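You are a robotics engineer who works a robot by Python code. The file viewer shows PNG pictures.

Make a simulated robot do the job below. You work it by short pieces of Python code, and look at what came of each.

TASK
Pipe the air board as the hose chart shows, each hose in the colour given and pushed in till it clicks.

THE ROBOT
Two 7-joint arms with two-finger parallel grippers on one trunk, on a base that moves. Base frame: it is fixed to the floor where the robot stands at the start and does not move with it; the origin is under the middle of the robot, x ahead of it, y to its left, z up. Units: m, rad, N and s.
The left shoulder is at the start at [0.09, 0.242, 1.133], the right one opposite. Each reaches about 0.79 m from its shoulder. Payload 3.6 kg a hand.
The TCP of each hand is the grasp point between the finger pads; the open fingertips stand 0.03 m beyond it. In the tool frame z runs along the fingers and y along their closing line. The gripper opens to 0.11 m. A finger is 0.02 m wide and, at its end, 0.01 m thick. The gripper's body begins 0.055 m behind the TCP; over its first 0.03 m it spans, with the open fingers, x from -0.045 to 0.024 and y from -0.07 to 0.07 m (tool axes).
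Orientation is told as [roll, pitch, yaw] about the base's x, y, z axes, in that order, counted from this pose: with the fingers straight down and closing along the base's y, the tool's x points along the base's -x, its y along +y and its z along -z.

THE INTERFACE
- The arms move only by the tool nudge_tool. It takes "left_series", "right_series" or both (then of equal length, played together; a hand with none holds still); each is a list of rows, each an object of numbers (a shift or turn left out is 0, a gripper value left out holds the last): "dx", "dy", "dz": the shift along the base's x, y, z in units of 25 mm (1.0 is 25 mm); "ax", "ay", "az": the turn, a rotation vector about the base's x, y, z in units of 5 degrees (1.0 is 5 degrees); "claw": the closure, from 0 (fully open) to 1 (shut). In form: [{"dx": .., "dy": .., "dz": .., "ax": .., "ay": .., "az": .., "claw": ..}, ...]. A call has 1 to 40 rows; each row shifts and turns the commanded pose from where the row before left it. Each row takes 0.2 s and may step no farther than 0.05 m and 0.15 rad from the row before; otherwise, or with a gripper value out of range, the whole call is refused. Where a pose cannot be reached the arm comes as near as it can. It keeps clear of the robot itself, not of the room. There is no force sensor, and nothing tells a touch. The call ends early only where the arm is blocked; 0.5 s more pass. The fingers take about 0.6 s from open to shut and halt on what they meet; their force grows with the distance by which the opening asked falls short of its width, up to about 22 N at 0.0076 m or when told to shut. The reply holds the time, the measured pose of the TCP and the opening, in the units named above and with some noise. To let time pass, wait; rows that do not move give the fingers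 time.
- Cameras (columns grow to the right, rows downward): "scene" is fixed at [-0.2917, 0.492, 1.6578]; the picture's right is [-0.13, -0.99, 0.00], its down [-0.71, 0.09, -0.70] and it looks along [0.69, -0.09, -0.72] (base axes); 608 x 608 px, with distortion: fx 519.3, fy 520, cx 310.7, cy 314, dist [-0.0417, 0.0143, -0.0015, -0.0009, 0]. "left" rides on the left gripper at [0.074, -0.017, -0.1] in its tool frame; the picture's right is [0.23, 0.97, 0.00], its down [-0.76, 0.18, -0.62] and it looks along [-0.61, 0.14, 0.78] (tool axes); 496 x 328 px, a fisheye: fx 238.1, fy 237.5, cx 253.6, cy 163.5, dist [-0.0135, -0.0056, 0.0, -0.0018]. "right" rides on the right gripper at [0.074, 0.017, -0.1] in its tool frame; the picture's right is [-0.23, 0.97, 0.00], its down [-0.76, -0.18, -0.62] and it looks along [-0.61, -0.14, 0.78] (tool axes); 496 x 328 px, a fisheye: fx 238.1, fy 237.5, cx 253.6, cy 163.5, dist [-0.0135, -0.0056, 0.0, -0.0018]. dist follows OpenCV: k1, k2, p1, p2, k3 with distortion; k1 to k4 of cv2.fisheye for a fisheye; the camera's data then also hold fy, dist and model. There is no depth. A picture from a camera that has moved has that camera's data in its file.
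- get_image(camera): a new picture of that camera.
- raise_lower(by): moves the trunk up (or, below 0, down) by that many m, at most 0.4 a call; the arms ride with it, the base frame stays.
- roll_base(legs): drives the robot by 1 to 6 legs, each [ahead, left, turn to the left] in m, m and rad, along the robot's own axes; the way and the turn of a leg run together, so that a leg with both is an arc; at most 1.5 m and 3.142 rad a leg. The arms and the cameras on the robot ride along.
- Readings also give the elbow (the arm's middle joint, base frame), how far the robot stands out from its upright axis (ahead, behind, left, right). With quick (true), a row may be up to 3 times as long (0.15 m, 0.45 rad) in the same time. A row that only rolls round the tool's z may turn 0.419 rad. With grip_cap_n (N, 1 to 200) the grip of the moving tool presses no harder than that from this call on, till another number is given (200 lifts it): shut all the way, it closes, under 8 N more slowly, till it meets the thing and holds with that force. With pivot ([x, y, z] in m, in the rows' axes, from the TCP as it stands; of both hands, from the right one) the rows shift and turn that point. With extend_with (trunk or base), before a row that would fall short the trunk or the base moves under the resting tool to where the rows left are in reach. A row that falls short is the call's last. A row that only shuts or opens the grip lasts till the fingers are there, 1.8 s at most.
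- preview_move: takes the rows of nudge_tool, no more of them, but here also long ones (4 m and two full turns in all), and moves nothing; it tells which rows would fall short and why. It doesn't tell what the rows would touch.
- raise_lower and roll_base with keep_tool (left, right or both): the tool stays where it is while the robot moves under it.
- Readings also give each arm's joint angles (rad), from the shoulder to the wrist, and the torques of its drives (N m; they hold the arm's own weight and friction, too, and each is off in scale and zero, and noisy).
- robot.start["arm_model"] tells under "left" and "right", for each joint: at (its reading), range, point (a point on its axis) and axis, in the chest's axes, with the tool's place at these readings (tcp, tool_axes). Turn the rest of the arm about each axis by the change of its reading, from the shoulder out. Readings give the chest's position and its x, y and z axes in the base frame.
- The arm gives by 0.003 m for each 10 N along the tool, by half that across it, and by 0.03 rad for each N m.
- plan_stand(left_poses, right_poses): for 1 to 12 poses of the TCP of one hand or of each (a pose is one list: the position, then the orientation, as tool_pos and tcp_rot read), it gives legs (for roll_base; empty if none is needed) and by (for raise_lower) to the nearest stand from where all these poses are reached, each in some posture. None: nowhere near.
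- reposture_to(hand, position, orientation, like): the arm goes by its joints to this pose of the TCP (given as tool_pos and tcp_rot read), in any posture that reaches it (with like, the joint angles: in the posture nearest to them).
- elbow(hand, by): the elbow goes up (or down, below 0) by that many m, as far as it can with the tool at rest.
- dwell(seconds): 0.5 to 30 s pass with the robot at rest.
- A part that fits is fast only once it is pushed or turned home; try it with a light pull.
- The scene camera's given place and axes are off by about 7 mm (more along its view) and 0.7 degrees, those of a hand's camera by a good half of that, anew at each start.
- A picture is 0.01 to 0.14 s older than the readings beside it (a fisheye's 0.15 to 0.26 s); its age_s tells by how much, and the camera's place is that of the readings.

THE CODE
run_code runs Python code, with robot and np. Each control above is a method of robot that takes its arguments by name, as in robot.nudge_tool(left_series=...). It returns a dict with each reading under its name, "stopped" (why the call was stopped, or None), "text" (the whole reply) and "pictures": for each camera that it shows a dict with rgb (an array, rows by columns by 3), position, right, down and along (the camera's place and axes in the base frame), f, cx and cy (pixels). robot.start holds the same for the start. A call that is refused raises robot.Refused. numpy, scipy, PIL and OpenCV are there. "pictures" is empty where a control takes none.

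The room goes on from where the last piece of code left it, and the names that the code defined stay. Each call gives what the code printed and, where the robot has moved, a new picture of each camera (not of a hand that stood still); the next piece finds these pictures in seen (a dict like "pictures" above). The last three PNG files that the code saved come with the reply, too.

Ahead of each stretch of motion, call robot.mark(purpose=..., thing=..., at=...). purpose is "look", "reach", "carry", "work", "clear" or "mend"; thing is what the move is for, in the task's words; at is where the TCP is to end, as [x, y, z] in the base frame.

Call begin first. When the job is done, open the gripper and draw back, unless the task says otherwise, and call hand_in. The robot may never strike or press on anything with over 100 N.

Request:
begin()

```text
The code runs in /workdir/runs/start0.
t: 0.0
left_tool_pos: [0.427, 0.555, 0.9398]
left_tcp_rot: [-0.001, -0.001, 0.0]
left_grip_width: 0.1097
left_joint angles: [0.969, 1.491, -0.719, 1.607, 2.171, -1.99, 0.745]
left_joint torques: [7.81, 10.02, 7.55, 0.68, 0.13, 0.0, 0.01]
left_elbow: [0.1359, 0.5513, 1.1155]
right_tool_pos: [0.42, -0.1301, 1.0234]
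right_tcp_rot: [-0.002, 0.003, 0.0]
right_grip_width: 0.11
right_joint angles: [1.937, 0.66, -1.487, 2.072, -2.054, 2.054, -2.403]
right_joint torques: [14.61, -1.14, 6.96, -0.52, 0.04, -0.02, 0.04]
right_elbow: [0.3484, -0.4098, 1.1792]
trunk travel left (down, up): [-0.25, 0.513]
robot x, y, heading: [-0.0005, -0.0016, -0.001]
stands out: [0.485, 0.27, 0.625, 0.472]
chest position: [0.0711, 0.0012, 1.138]
chest axes: [[0.9805, 0.0, -0.1964], [0.0, 1.0, -0.0002], [0.1964, 0.0002, 0.9805]]
at 0 s; pictures: scene, right, left
```

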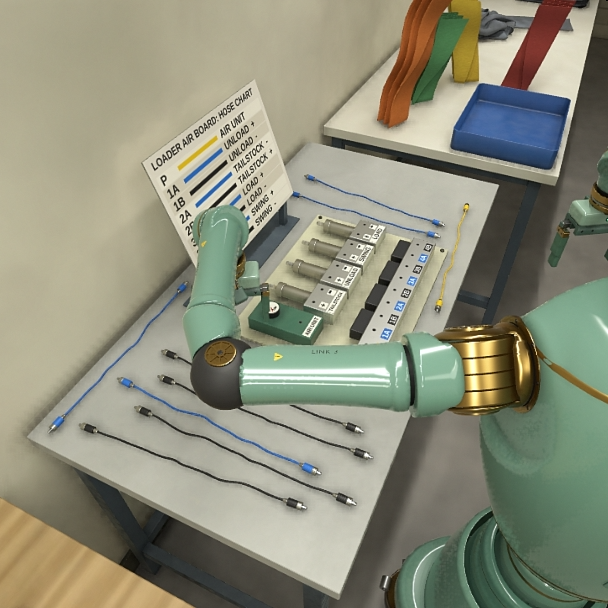

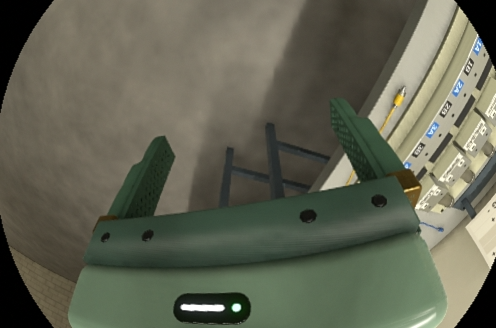

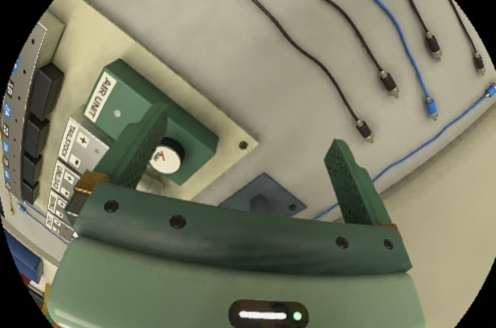

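```python
import numpy as np, cv2
from PIL import Image
print(robot.start.keys())
for k,v in robot.start['pictures'].items():
    print(k,{a:(b if a!='rgb' else b.shape) for a,b in v.items()})
print(robot.start['arm_model'])
P=robot.start['pictures']
def save(img,name,crop=None,s=1):
    if crop: img=img[crop[1]:crop[3],crop[0]:crop[2]]
    img=cv2.resize(np.ascontiguousarray(img),None,fx=s,fy=s,interpolation=cv2.INTER_CUBIC)
    Image.fromarray(img).save(name)
save(P['scene']['rgb'],'a.png',(130,70,330,290),5)
save(P['scene']['rgb'],'b.png',(230,160,500,380),4.5)
save(P['scene']['rgb'],'c.png',(20,270,400,530),3.3)
```

```text
dict_keys(['stopped', 'text', 't', 'left_tool_pos', 'left_tcp_rot', 'left_grip_width', 'left_joint angles', 'left_joint torques', 'left_elbow', 'right_tool_pos', 'right_tcp_rot', 'right_grip_width', 'right_joint angles', 'right_joint torques', 'right_elbow', 'trunk travel left (down, up)', 'robot x, y, heading', 'stands out', 'chest position', 'chest axes', 'pictures', 'arm_model'])
scene {'position': array([-0.2917,  0.492 ,  1.6578]), 'right': array([-0.1263, -0.992 ,  0.    ]), 'down': array([-0.7126,  0.0907, -0.6957]), 'along': array([ 0.6901, -0.0879, -0.7183]), 'f': 519.3, 'cx': 310.7, 'cy': 314.0, 'fy': 520.0, 'dist': array([-0.0417,  0.0143, -0.0015, -0.0009,  0.    ]), 'model': 'radial', 'age_s': 0.074, 'rgb': (608, 608, 3)}
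right {'position': array([ 0.3456, -0.1126,  1.1226]), 'right': array([ 2.270e-01,  9.739e-01, -6.000e-04]), 'down': array([ 0.7613, -0.1771,  0.6237]), 'along': array([ 0.6073, -0.142 , -0.7816]), 'f': 238.1, 'cx': 253.6, 'cy': 163.5, 'fy': 237.5, 'dist': array([-0.0135, -0.0056,  0.    , -0.0018]), 'model': 'fisheye', 'age_s': 0.172, 'rgb': (328, 496, 3)}
left {'position': array([0.351 , 0.5371, 1.042 ]), 'right': array([-0.2282,  0.9736,  0.001 ]), 'down': array([0.7631, 0.1782, 0.6213]), 'along': array([ 0.6047,  0.1426, -0.7836]), 'f': 238.1, 'cx': 253.6, 'cy': 163.5, 'fy': 237.5, 'dist': array([-0.0135, -0.0056,  0.    , -0.0018]), 'model': 'fisheye', 'age_s': 0.2, 'rgb': (328, 496, 3)}
{'left': {'at': [0.96779, 1.49034, -0.71995, 1.60727, 2.17084, -1.9888, 0.74543], 'range': [[-1.15192, 2.96706], [-0.40143, 2.56563], [-2.56563, 2.56563], [0.03491, 2.51327], [-2.86234, 2.86234], [-2.86234, 2.86234], [-3.00197, 3.00197]], 'point': [[0.0194, 0.1735, 0.0002], [0.0193, 0.2415, 0.0002], [0.0255, 0.3348, -0.004], [0.0682, 0.551, -0.0067], [0.1601, 0.5717, 0.0151], [0.3489, 0.5543, 0.0638], [0.3597, 0.5543, 0.0099]], 'axis': [[0.0, -1.0, -0.0002], [0.5667, -0.0001, 0.8239], [-0.0662, -0.9968, 0.0454], [0.2439, -0.0603, -0.9679], [-0.9645, 0.0892, -0.2486], [-0.6741, -0.6364, 0.375], [-0.1965, -0.0001, 0.9805]], 'slides': [False, False, False, False, False, False, False], 'tcp': [0.3863, 0.5543, -0.1225], 'tool_axes': [[-0.9805, -0.0001, -0.1965], [-0.0001, 1.0, 0.0001], [0.1965, 0.0001, -0.9805]]}, 'right': {'at': [1.93644, 0.65904, -1.48772, 2.07258, -2.05425, 2.0539, -2.40367], 'range': [[-1.15192, 2.96706], [-0.40143, 2.56563], [-2.56563, 2.56563], [0.03491, 2.51327], [-2.86234, 2.86234], [-2.86234, 2.86234], [-3.00197, 3.00197]], 'point': [[0.0194, -0.1739, 0.0001], [0.0194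, -0.2419, 0.0001], [0.0885, -0.2992, 0.0266], [0.2654, -0.41, 0.0971], [0.3028, -0.3238, 0.1198], [0.326, -0.1308, 0.144], [0.3368, -0.1309, 0.0901]], 'axis': [[0.0, -1.0, -0.0002], [0.3581, 0.0002, -0.9337], [0.7382, -0.6124, 0.283], [-0.4043, -0.0658, 0.9123], [0.1184, 0.9852, 0.1235], [-0.4733, 0.6404, -0.6049], [0.1961, -0.0002, -0.9806]], 'slides': [False, False, False, False, False, False, False], 'tcp': [0.3632, -0.1309, -0.0423], 'tool_axes': [[-0.9806, -0.0002, -0.1961], [-0.0002, 1.0, -0.0003], [0.1961, -0.0002, -0.9806]]}}
at 0 s; pictures: a.png, b.png, c.png
```

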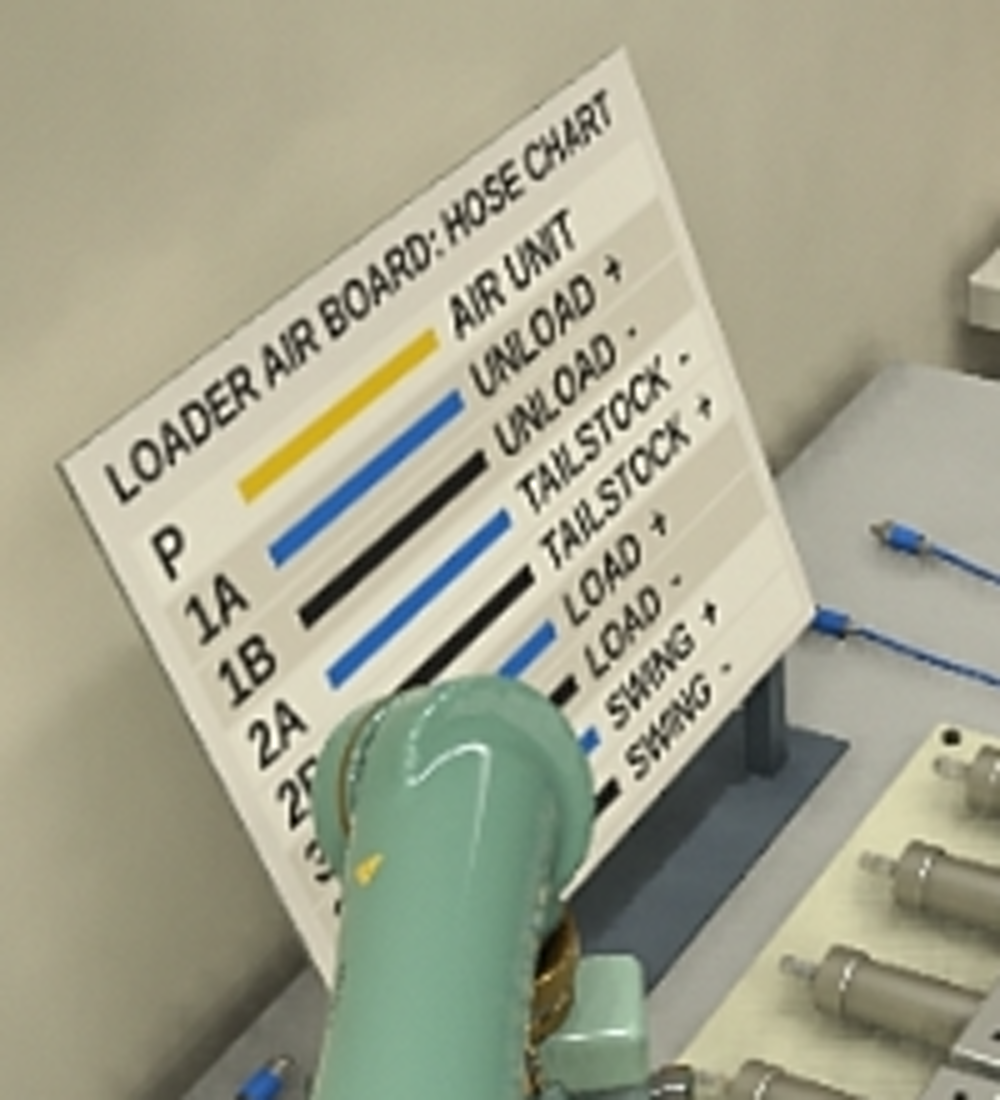

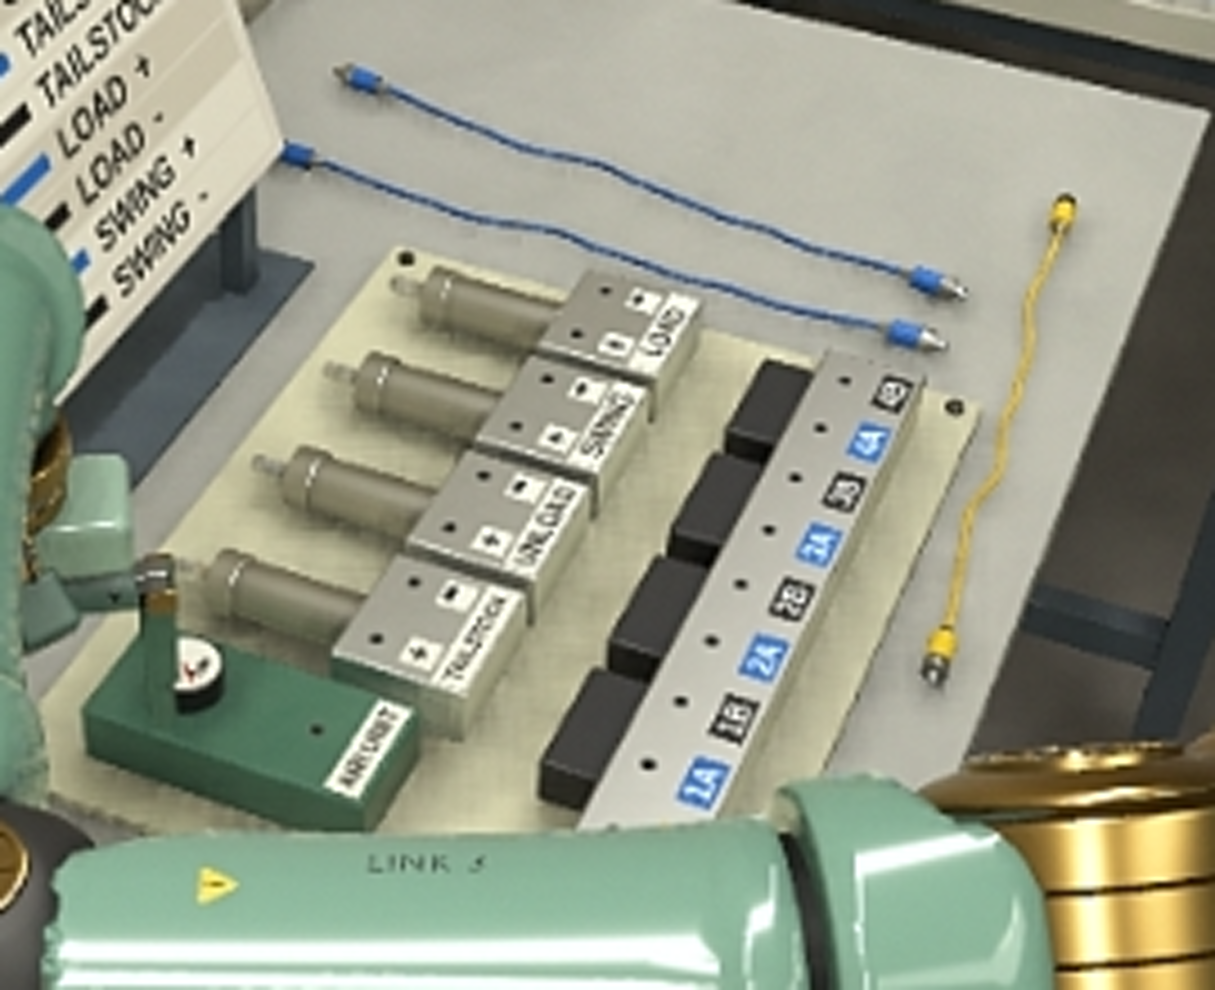

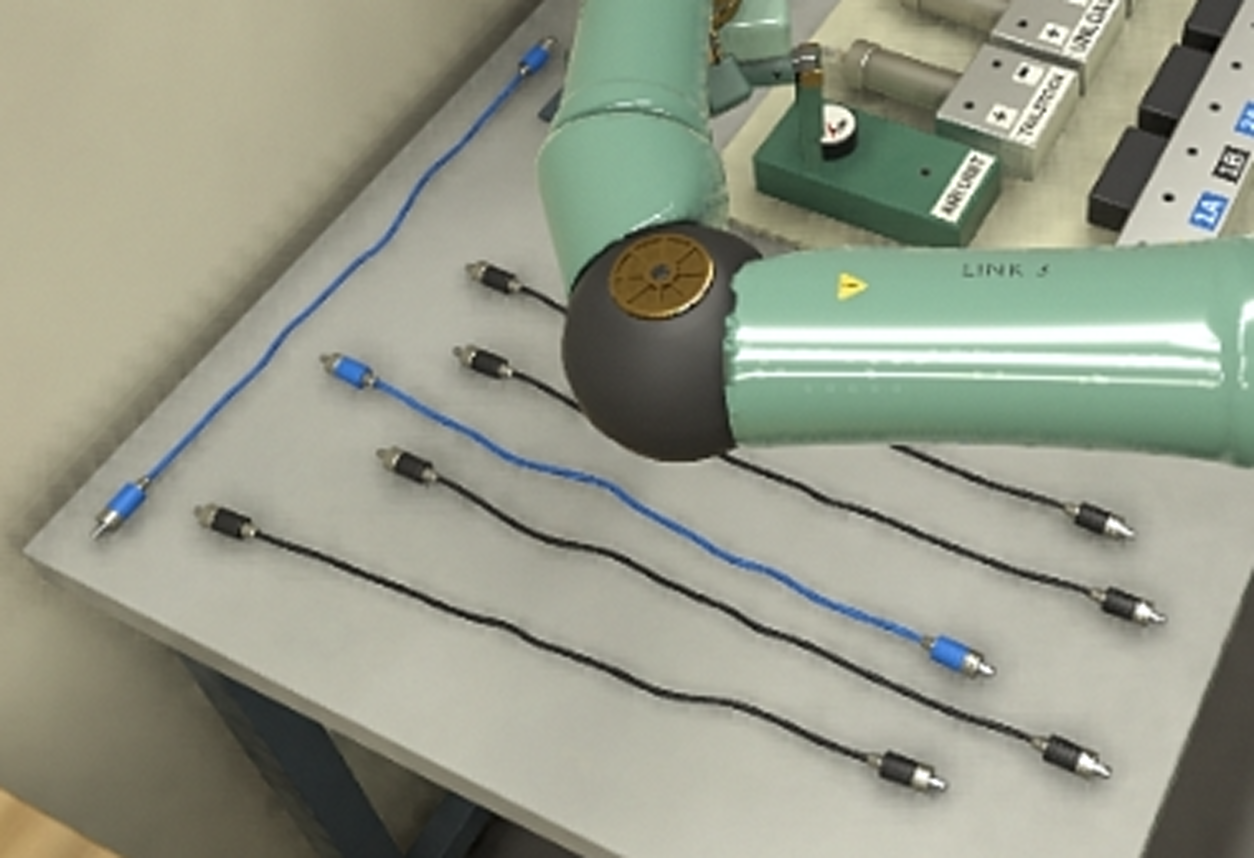

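```python
def ray(c,u,v):
    K=np.array([[c['f'],0,c['cx']],[0,c['fy'],c['cy']],[0,0,1.]])
    p=np.array([[[u,v]]],float)
    if c['model']=='fisheye':
        xd=(u-c['cx'])/c['f']; yd=(v-c['cy'])/c['fy']; rd=np.hypot(xd,yd); th=rd;k=c['dist']
        for _ in range(20): th=rd/(1+k[0]*th**2+k[1]*th**4+k[2]*th**6+k[3]*th**8)
        d=np.array([np.sin(th)*xd/max(rd,1e-9),np.sin(th)*yd/max(rd,1e-9),np.cos(th)])
    else:
        q=cv2.undistortPoints(p,K,np.array(c['dist']))[0,0]; d=np.array([q[0],q[1],1.])
    d=d[0]*c['right']+d[1]*c['down']+d[2]*c['along']
    return np.array(c['position']),d/np.linalg.norm(d)
def proj(c,X):
    X=np.atleast_2d(np.array(X,float))-c['position']
    x=X@c['right'];y=X@c['down'];z=X@c['along'];k=c['dist']
    if c['model']=='fisheye':
        r=np.hypot(x,y);th=np.arctan2(r,z);td=th*(1+k[0]*th**2+k[1]*th**4+k[2]*th**6+k[3]*th**8)
        xd=td*x/np.maximum(r,1e-12);yd=td*y/np.maximum(r,1e-12)
    else:
        x=x/z;y=y/z;r2=x*x+y*y;m=1+k[0]*r2+k[1]*r2**2+k[4]*r2**3
        xd=x*m+2*k[2]*x*y+k[3]*(r2+2*x*x);yd=y*m+k[2]*(r2+2*y*y)+2*k[3]*x*y
    return np.c_[xd*c['f']+c['cx'],yd*c['fy']+c['cy']]
def onz(c,u,v,z):
    o,d=ray(c,u,v);return o+d*(z-o[2])/d[2]
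def tri(obs):
    A=np.zeros((3,3));b=np.zeros(3);R=[]
    for c,u,v in obs:
        o,d=ray(c,u,v);M=np.eye(3)-np.outer(d,d);A+=M;b+=M@o;R.append((M,o))
    X=np.linalg.solve(A,b);return X,[np.linalg.norm(M@(X-o)) for M,o in R]
np.set_printoptions(precision=4,suppress=True,linewidth=150)
def avg(cam,n=6):
    L=[robot.get_image(camera=cam)['pictures'][cam] for _ in range(n)]
    c=dict(L[-1]);c['rgb']=np.mean([l['rgb'].astype(float) for l in L],0).round().astype(np.uint8)
    for k in ['position','right','down','along']: c[k]=np.mean([l[k] for l in L],0)
    return c
r=robot.get_image(camera='scene');print(r['text'])
S0=avg('scene');L0=avg('left');R0=avg('right')
save(L0['rgb'],'a.png',None,3);save(R0['rgb'],'b.png',(300,0,496,328),4);save(S0['rgb'],'c.png',None,2)
print(robot.get_image(camera='scene')['text'])
```

```text
taken
taken
at 0 s; pictures: a.png, b.png, c.png
```

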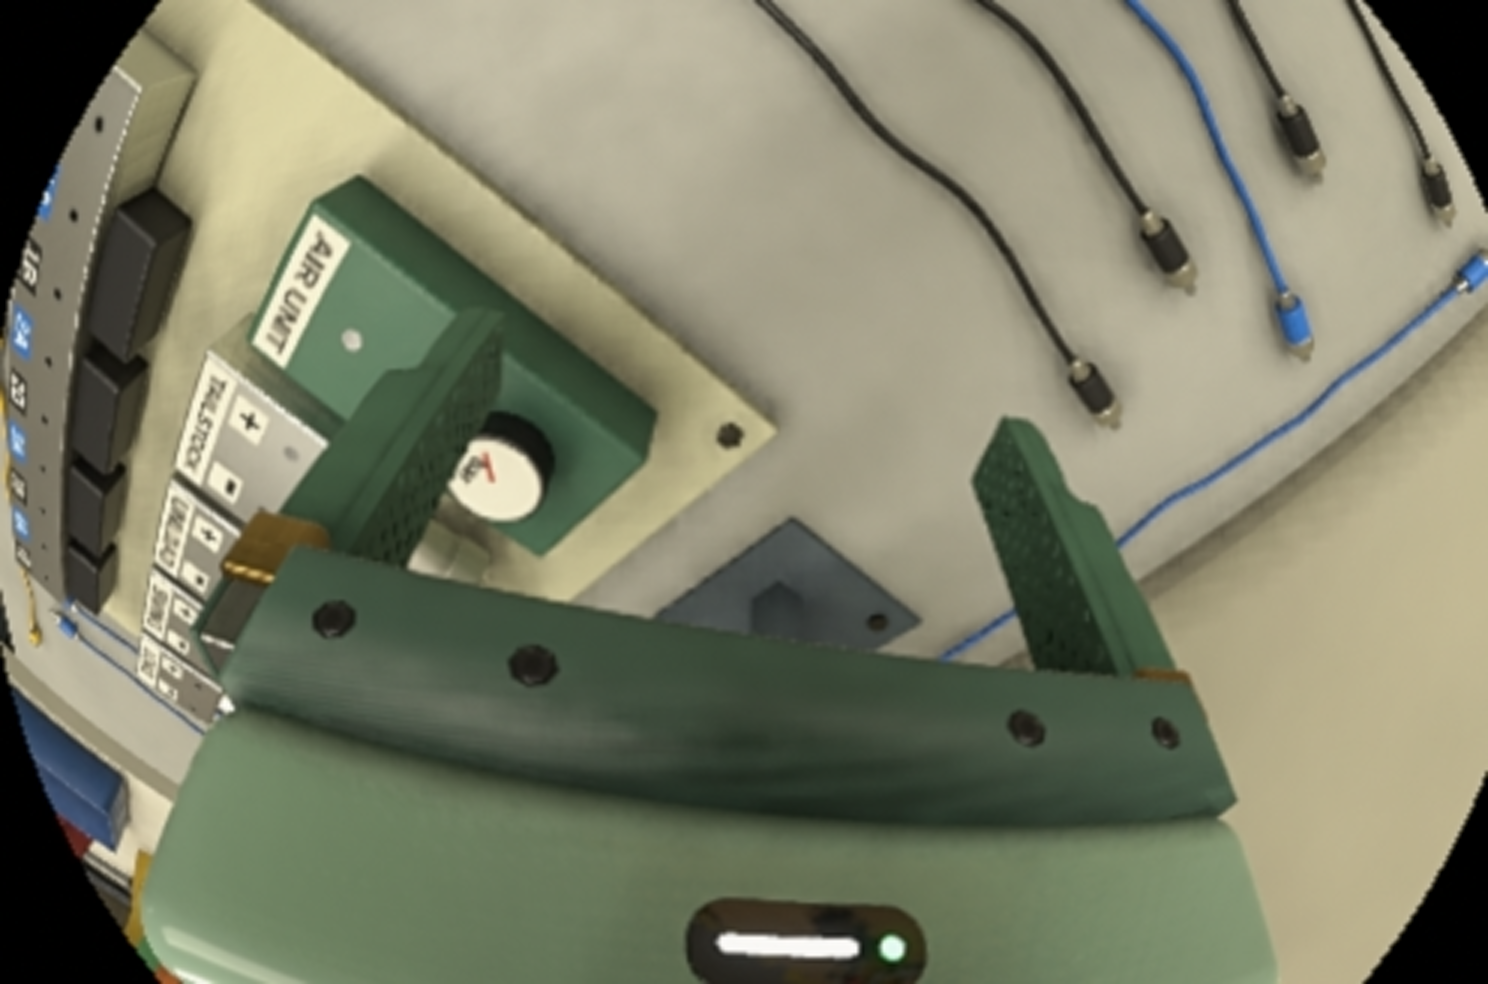

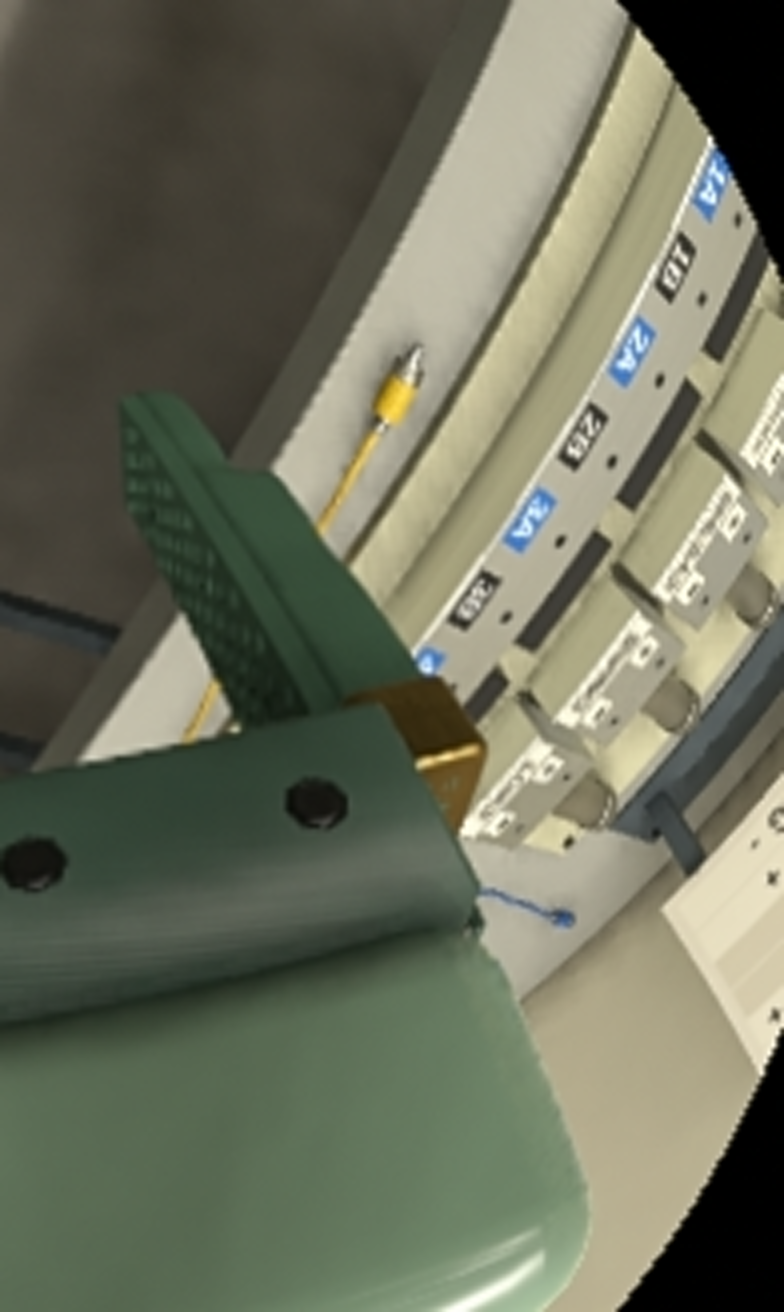

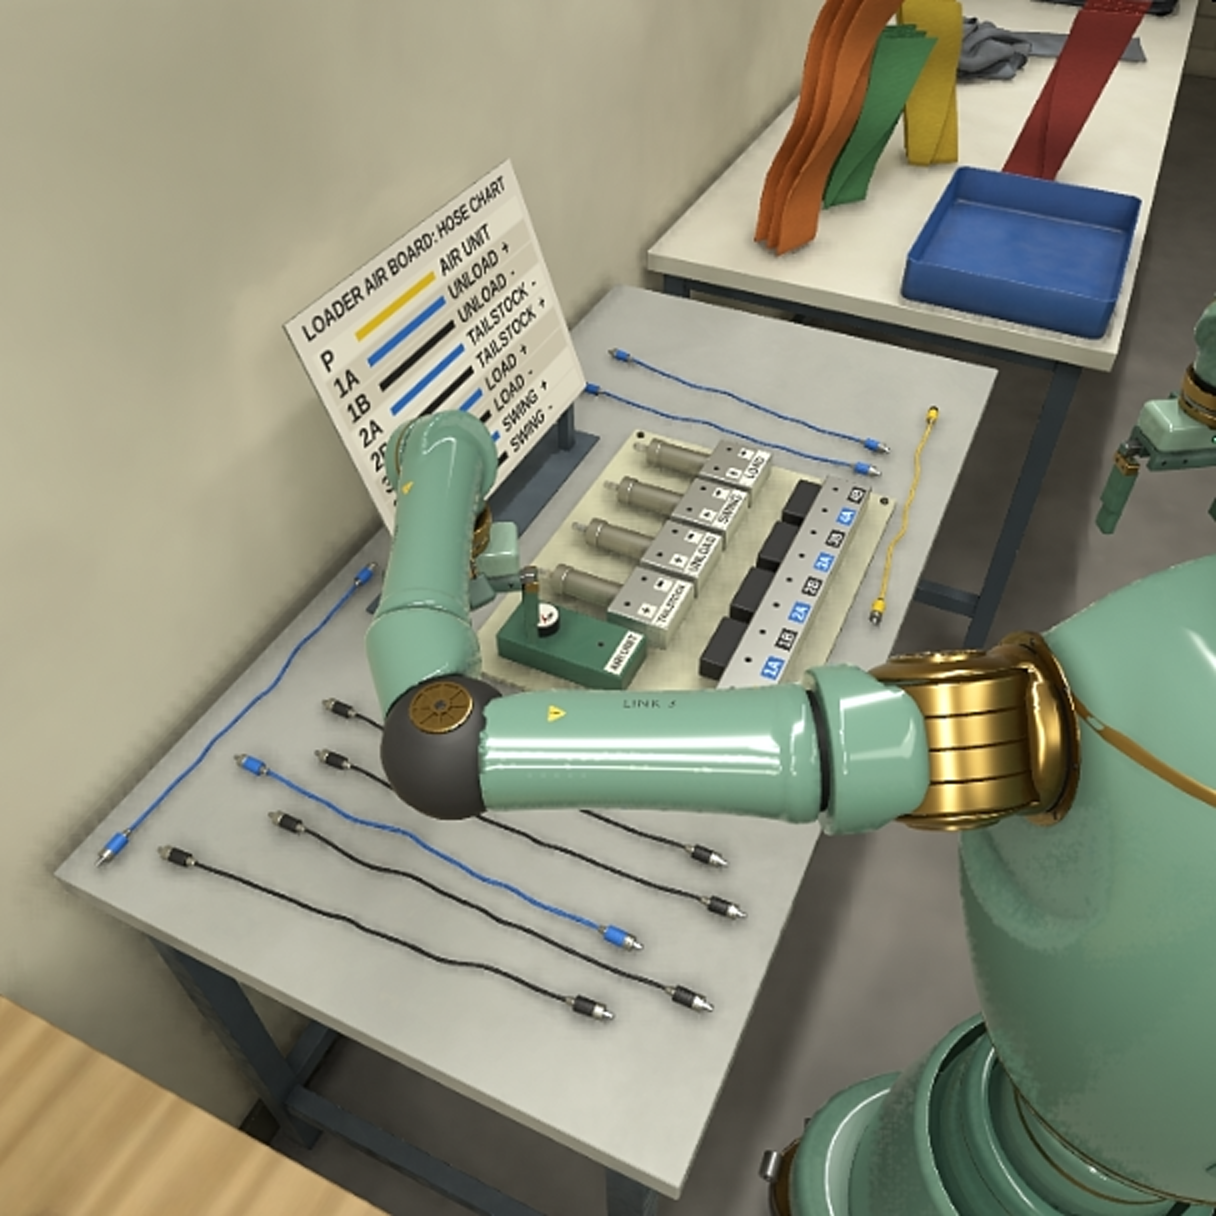

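```python
def S(u,v,s=2,o=(0,0)): return (S0,(u+.5)/s-.5+o[0],(v+.5)/s-.5+o[1])
def Lp(u,v): return (L0,(u+.5)/3-.5,(v+.5)/3-.5)
def Rp(u,v): return (R0,(u+.5)/4-.5+300,(v+.5)/4-.5)
Sb=lambda u,v:S(u,v,4.5,(230,160))
Sc=lambda u,v:S(u,v,3.3,(20,270))
for n,o in dict(k1=[Sc(497,279),Lp(1092,388)],k2=[Sc(486,363),Lp(1164,245)],b=[Sc(350,371),Lp(1294,322)],k3=[Sc(410,465),Lp(1298,130)],k4=[Sc(229,522),Lp(1437,187)],
  air=[Sb(316,730),Lp(351,340)],tp=[Sb(376,638),Lp(290,453)],a1=[Sb(648,765),Lp(73,215),Rp(738,218)],b1=[Sb(680,701),Lp(58,293),Rp(702,299)],a2=[Sb(711,641),Rp(659,380)],b2=[Sb(741,584),Rp(612,461)],a3=[Sb(769,530),Rp(560,541)],b3=[Sb(795,477),Rp(506,617)],y=[Sb(941,641),Rp(395,401)],bl=[Sb(363,80),Rp(563,917)]).items():
    print(n,*tri(o))
```

```text
k1 [0.4507 0.7012 0.8018] [np.float64(0.0008795384145041553), np.float64(0.0008795384145043407)]
k2 [0.3829 0.7039 0.8011] [np.float64(0.00038751343314201447), np.float64(0.00038751343314192324)]
b [0.3871 0.7879 0.8023] [np.float64(0.0013430017239352645), np.float64(0.001343001723935487)]
k3 [0.311  0.7436 0.8028] [np.float64(0.0003688837065533449), np.float64(0.0003688837065531378)]
k4 [0.2854 0.8456 0.8022] [np.float64(0.0014958698901744514), np.float64(0.001495869890174445)]
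air [0.4743 0.4182 0.8391] [np.float64(0.00012546313508588793), np.float64(0.00012546313508585418)]
tp [0.5316 0.3816 0.8401] [np.float64(0.000451273647638178), np.float64(0.00045127364763827713)]
a1 [0.428  0.2658 0.8404] [np.float64(0.0021999812569430824), np.float64(0.0022257719821507137), np.float64(0.0037742079476830444)]
b1 [0.4665 0.2419 0.8404] [np.float64(0.002670938739441193), np.float64(0.0017988408749453632), np.float64(0.0035499583962941865)]
a2 [0.5028 0.2167 0.8421] [np.float64(0.003093294547706124), np.float64(0.0030932945477061585)]
b2 [0.5402 0.1925 0.8429] [np.float64(0.003241872307876817), np.float64(0.003241872307876371)]
a3 [0.5782 0.1685 0.8429] [np.float64(0.003307829157606922), np.float64(0.0033078291576072952)]
b3 [0.6163 0.1448 0.8433] [np.float64(0.0038967909180448656), np.float64(0.0038967909180447242)]
y [0.5182 0.0873 0.8101] [np.float64(0.0038416001615267903), np.float64(0.003841600161526706)]
bl [0.9788 0.3331 0.8475] [np.float64(0.03057338505709866), np.float64(0.030573385057098338)]
at 0 s; pictures: none, as the robot has not moved
```

```python
for n,(u,v) in dict(fl=(680,1180),fr=(997,370),br=(617,287),bl=(55,873)).items():
    print(n,onz(*S(u,v),0.795))
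a=onz(*S(680,1180),0.795);b=onz(*S(997,370),0.795);print(np.degrees(np.arctan2(*(b-a)[[1,0]])),np.linalg.norm(b-a))
def topdown(c,z,ctr,ex,w,h,ppm=1000,grid=0.05):
    ex=np.array([ex[0],ex[1],0.]);ex/=np.linalg.norm(ex);ey=np.array([-ex[1],ex[0],0])
    W=int(w*ppm);H=int(h*ppm)
    uu,vv=np.meshgrid((np.arange(W)-W/2)/ppm,-(np.arange(H)-H/2)/ppm)
    X=np.array([ctr[0],ctr[1],z])+uu.reshape(-1,1)*ex+vv.reshape(-1,1)*ey
    p=proj(c,X).astype(np.float32)
    im=cv2.remap(c['rgb'],p[:,0].reshape(H,W),p[:,1].reshape(H,W),cv2.INTER_CUBIC)
    return im
ex=(b-a)/np.linalg.norm(b-a)
im=topdown(S0,0.80,(0.55,0.42),ex,1.3,0.8,1200);Image.fromarray(im).save('a.png')
```

```text
fl [-0.0548  0.4165  0.795 ]
fr [ 1.0119 -0.2558  0.795 ]
br [1.3403 0.2924 0.795 ]
bl [0.2837 0.9622 0.795 ]
-32.21923355984193 1.2609403629425555
at 0 s; pictures: a.png
```

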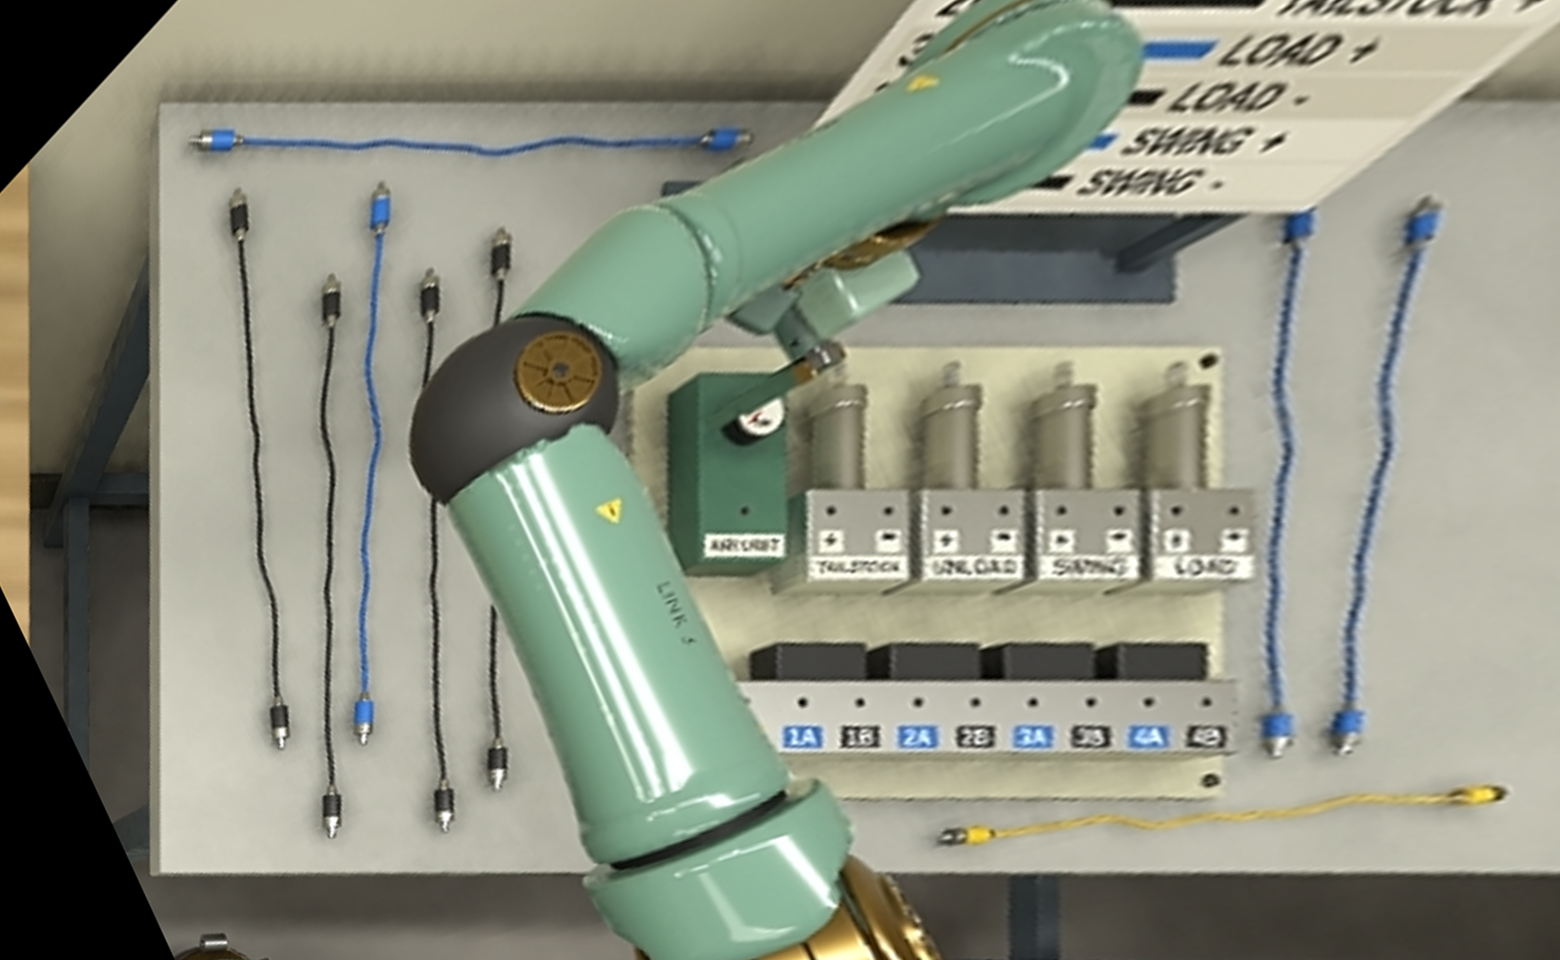

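```python
import time, os
print(os.cpu_count())
from scipy.spatial.transform import Rotation as Rot
AM=robot.start['arm_model']
for h in AM:
    m=AM[h];p=np.array(m['point']);ax=np.array(m['axis'])
    print(h,[round(float(np.degrees(np.arccos(ax[i]@ax[i+1]))),1) for i in range(6)])
    for i in range(6):
        n=np.cross(ax[i],ax[i+1]);d=(p[i+1]-p[i])@n/np.linalg.norm(n)
        t=np.linalg.lstsq(np.c_[ax[i],-ax[i+1]],p[i+1]-p[i],rcond=None)[0]
        print(i,round(d,4),p[i]+t[0]*ax[i])
save(S0['rgb'],'a.png',(500,130,608,290),6)
save(S0['rgb'],'b.png',(300,280,608,608),3.5)
save(S0['rgb'],'c.png',(0,400,360,608),3.5)
print([a for a in dir(robot) if not a.startswith('_')])
```

```text
2
left [90.0, 90.0, 90.0, 90.0, 60.0, 60.0]
0 0.0001 [0.0194 0.2415 0.0002]
1 -0.0 [0.0193 0.2415 0.0002]
2 0.0292 [ 0.04    0.5525 -0.0139]
3 0.0291 [ 0.0682  0.551  -0.0068]
4 0.0001 [0.3489 0.5542 0.0638]
5 -0.0 [0.3489 0.5543 0.0638]
right [90.0, 90.0, 90.0, 90.0, 60.0, 60.0]
0 0.0 [ 0.0194 -0.2419  0.0001]
1 -0.0 [ 0.0194 -0.2419  0.0001]
2 -0.0291 [ 0.2497 -0.4329  0.0884]
3 -0.0292 [ 0.2654 -0.41    0.097 ]
4 -0.0 [ 0.326  -0.1308  0.144 ]
5 0.0 [ 0.326  -0.1309  0.1441]
['Refused', 'start']
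at 0 s; pictures: a.png, b.png, c.png
```

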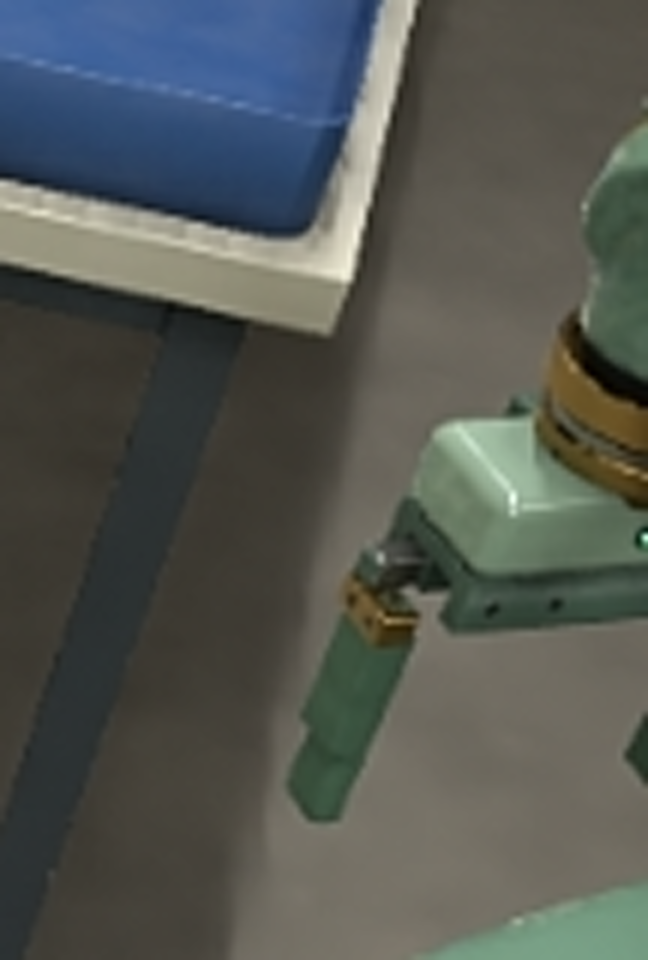

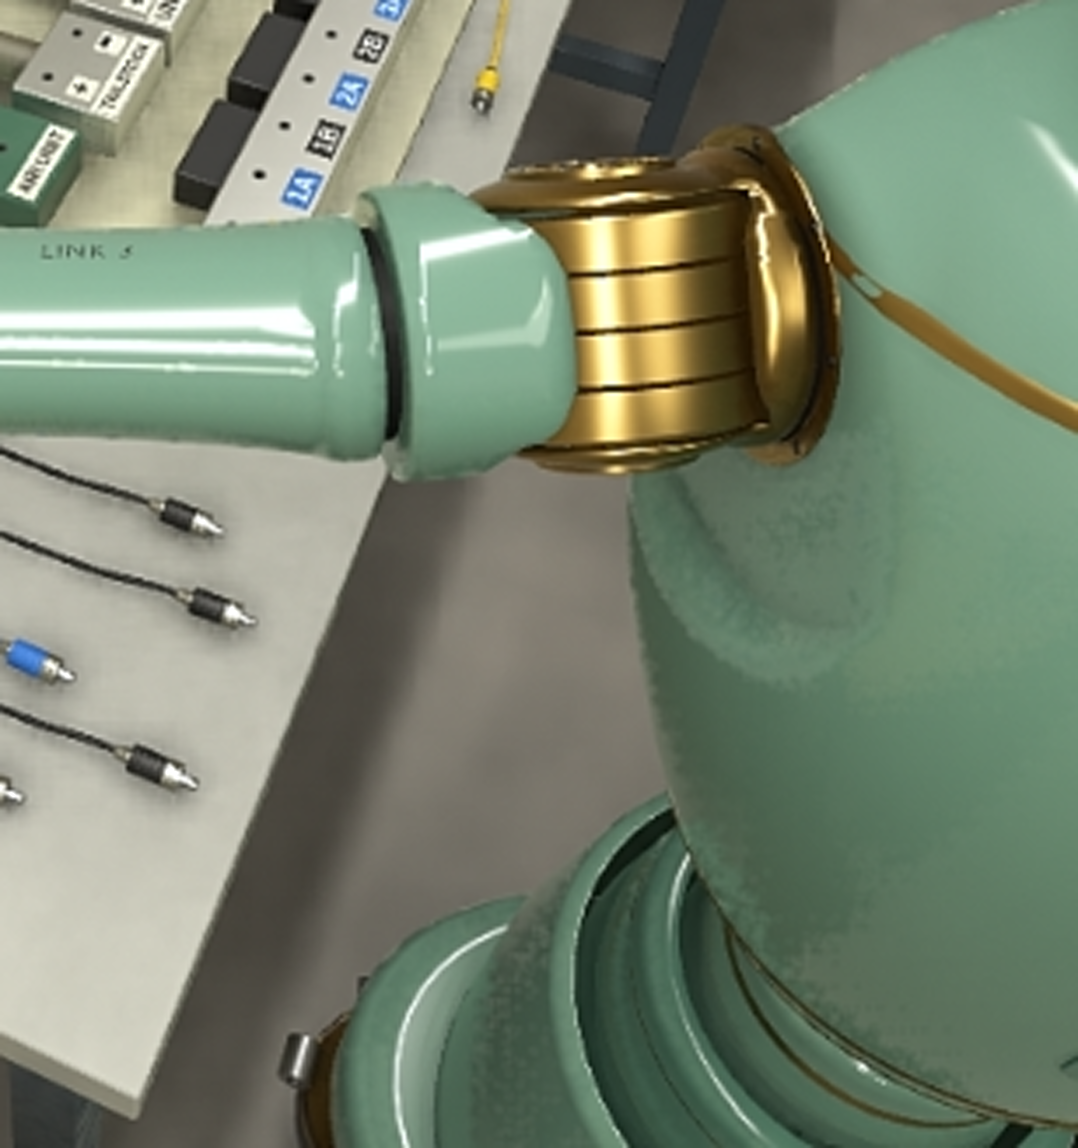

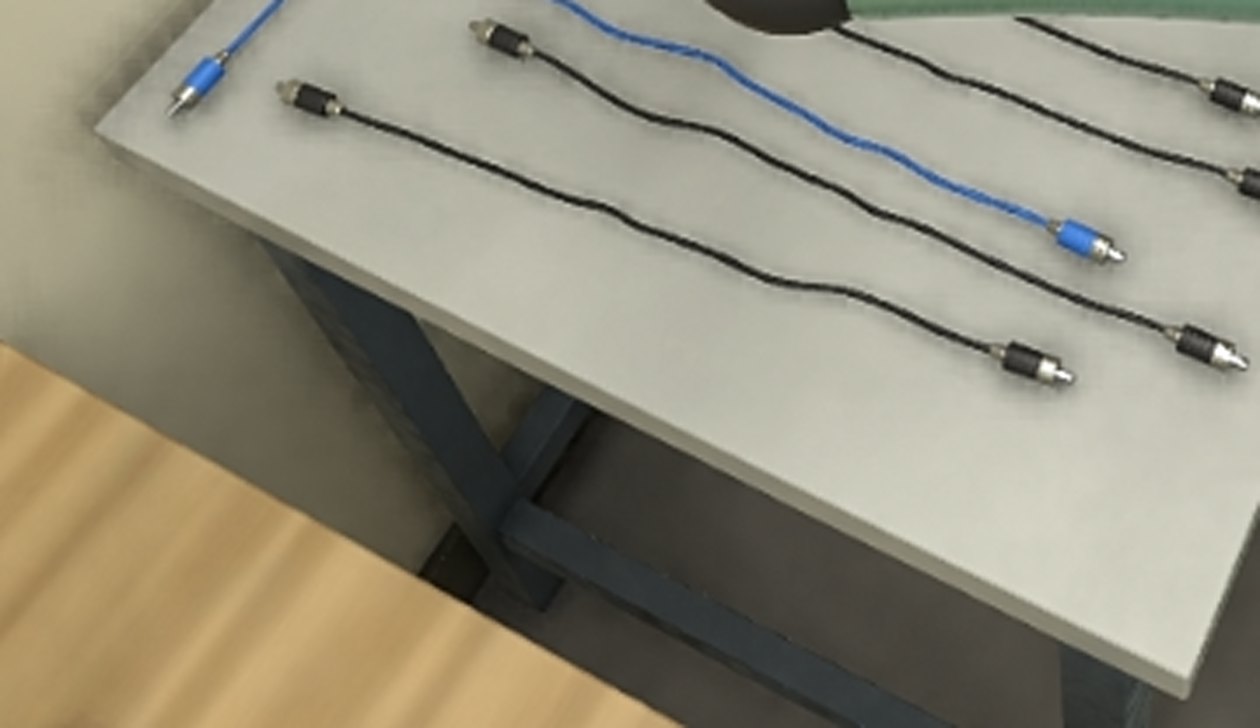

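```python
def draw(c,pts,im,s,o=(0,0),col=(255,0,0),line=True,th=1):
    p=(proj(c,pts)-np.array(o)+.5)*s-.5
    if line: cv2.polylines(im,[np.round(p*16).astype(np.int32)],False,col,th,cv2.LINE_AA,4)
    else:
        for q in p: cv2.circle(im,tuple(np.round(q*16).astype(int)),3*16,col,1,cv2.LINE_AA,4)
im=cv2.resize(S0['rgb'],None,fx=2,fy=2,interpolation=cv2.INTER_CUBIC)
t=np.linspace(0,2*np.pi,80)
for z,r,col in [(0.08,0.27,(255,0,0)),(0.2,0.23,(255,255,0)),(0.5,0.15,(0,0,255)),(0.79,0.12,(255,0,255)),(0.79,0.2,(255,255,255))]:
    draw(S0,np.c_[r*np.cos(t),r*np.sin(t),z+0*t],im,2,col=col)
Image.fromarray(im[500:,500:]).resize((1432,1432)).save('a.png')
ang=np.radians(-32.2);EU=np.array([np.cos(ang),np.sin(ang),0]);EV=np.array([-EU[1],EU[0],0]);EZ=np.array([0,0,1.])
O=np.array([0.428,0.2658,0]);
RT=np.c_[EU,EV,EZ]
toT=lambda X:(np.array(X)-O)@RT
toB=lambda X:np.array(X)@RT.T+O
print('robot',toT([0,0,0]))
for n,(u,v) in dict(fl=(680,1180),fr=(997,370),br=(617,287),bl=(55,873)).items(): print(n,toT(onz(*S(u,v),0.795)))
print('backleg foot',toT(onz(*S(545,610,3.5,(0,400)),0)))
print('wood',[toT(onz(*S(u,v,3.5,(0,400)),z)) for z in (0.75,0.9) for u,v in [(0,340),(690,728)]])
# chart corners
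for n,(u,v) in dict(tl=(57,465),tr=(625,45),br=(820,612)).items():
    o,d=ray(*S(u,v,5,(130,70)));print(n,[toT(o+d*(z-o[2])/d[2]) for z in (0.9,1.0,1.1,1.2,1.25)])
print(toT(tri([S(820,612,5,(130,70)),Rp(663,908)])[0]))
```

```text
robot [-0.2205 -0.453   0.    ]
fl [-0.4889 -0.1298  0.795 ]
fr [ 0.7721 -0.1302  0.795 ]
br [0.7578 0.5087 0.795 ]
bl [-0.4932  0.5124  0.795 ]
backleg foot [-0.4626  0.4491  0.    ]
wood [array([-0.5978,  0.4993,  0.75  ]), array([-0.597 ,  0.0687,  0.75  ]), array([-0.6195,  0.3851,  0.9   ]), array([-0.6189,  0.0256,  0.9   ])]
tl [array([0.2758, 0.809 , 0.9   ]), array([0.1431, 0.6769, 1.    ]), array([0.0104, 0.5448, 1.1   ]), array([-0.1222,  0.4127,  1.2   ]), array([-0.1886,  0.3466,  1.25  ])]
tr [array([0.935 , 0.8081, 0.9   ]), array([0.7153, 0.6761, 1.    ]), array([0.4957, 0.5441, 1.1   ]), array([0.276 , 0.4122, 1.2   ]), array([0.1662, 0.3462, 1.25  ])]
br [array([0.3219, 0.3465, 0.9   ]), array([0.1832, 0.2754, 1.    ]), array([0.0444, 0.2044, 1.1   ]), array([-0.0943,  0.1333,  1.2   ]), array([-0.1637,  0.0977,  1.25  ])]
[0.3424 0.3577 0.879 ]
at 0 s; pictures: a.png
```

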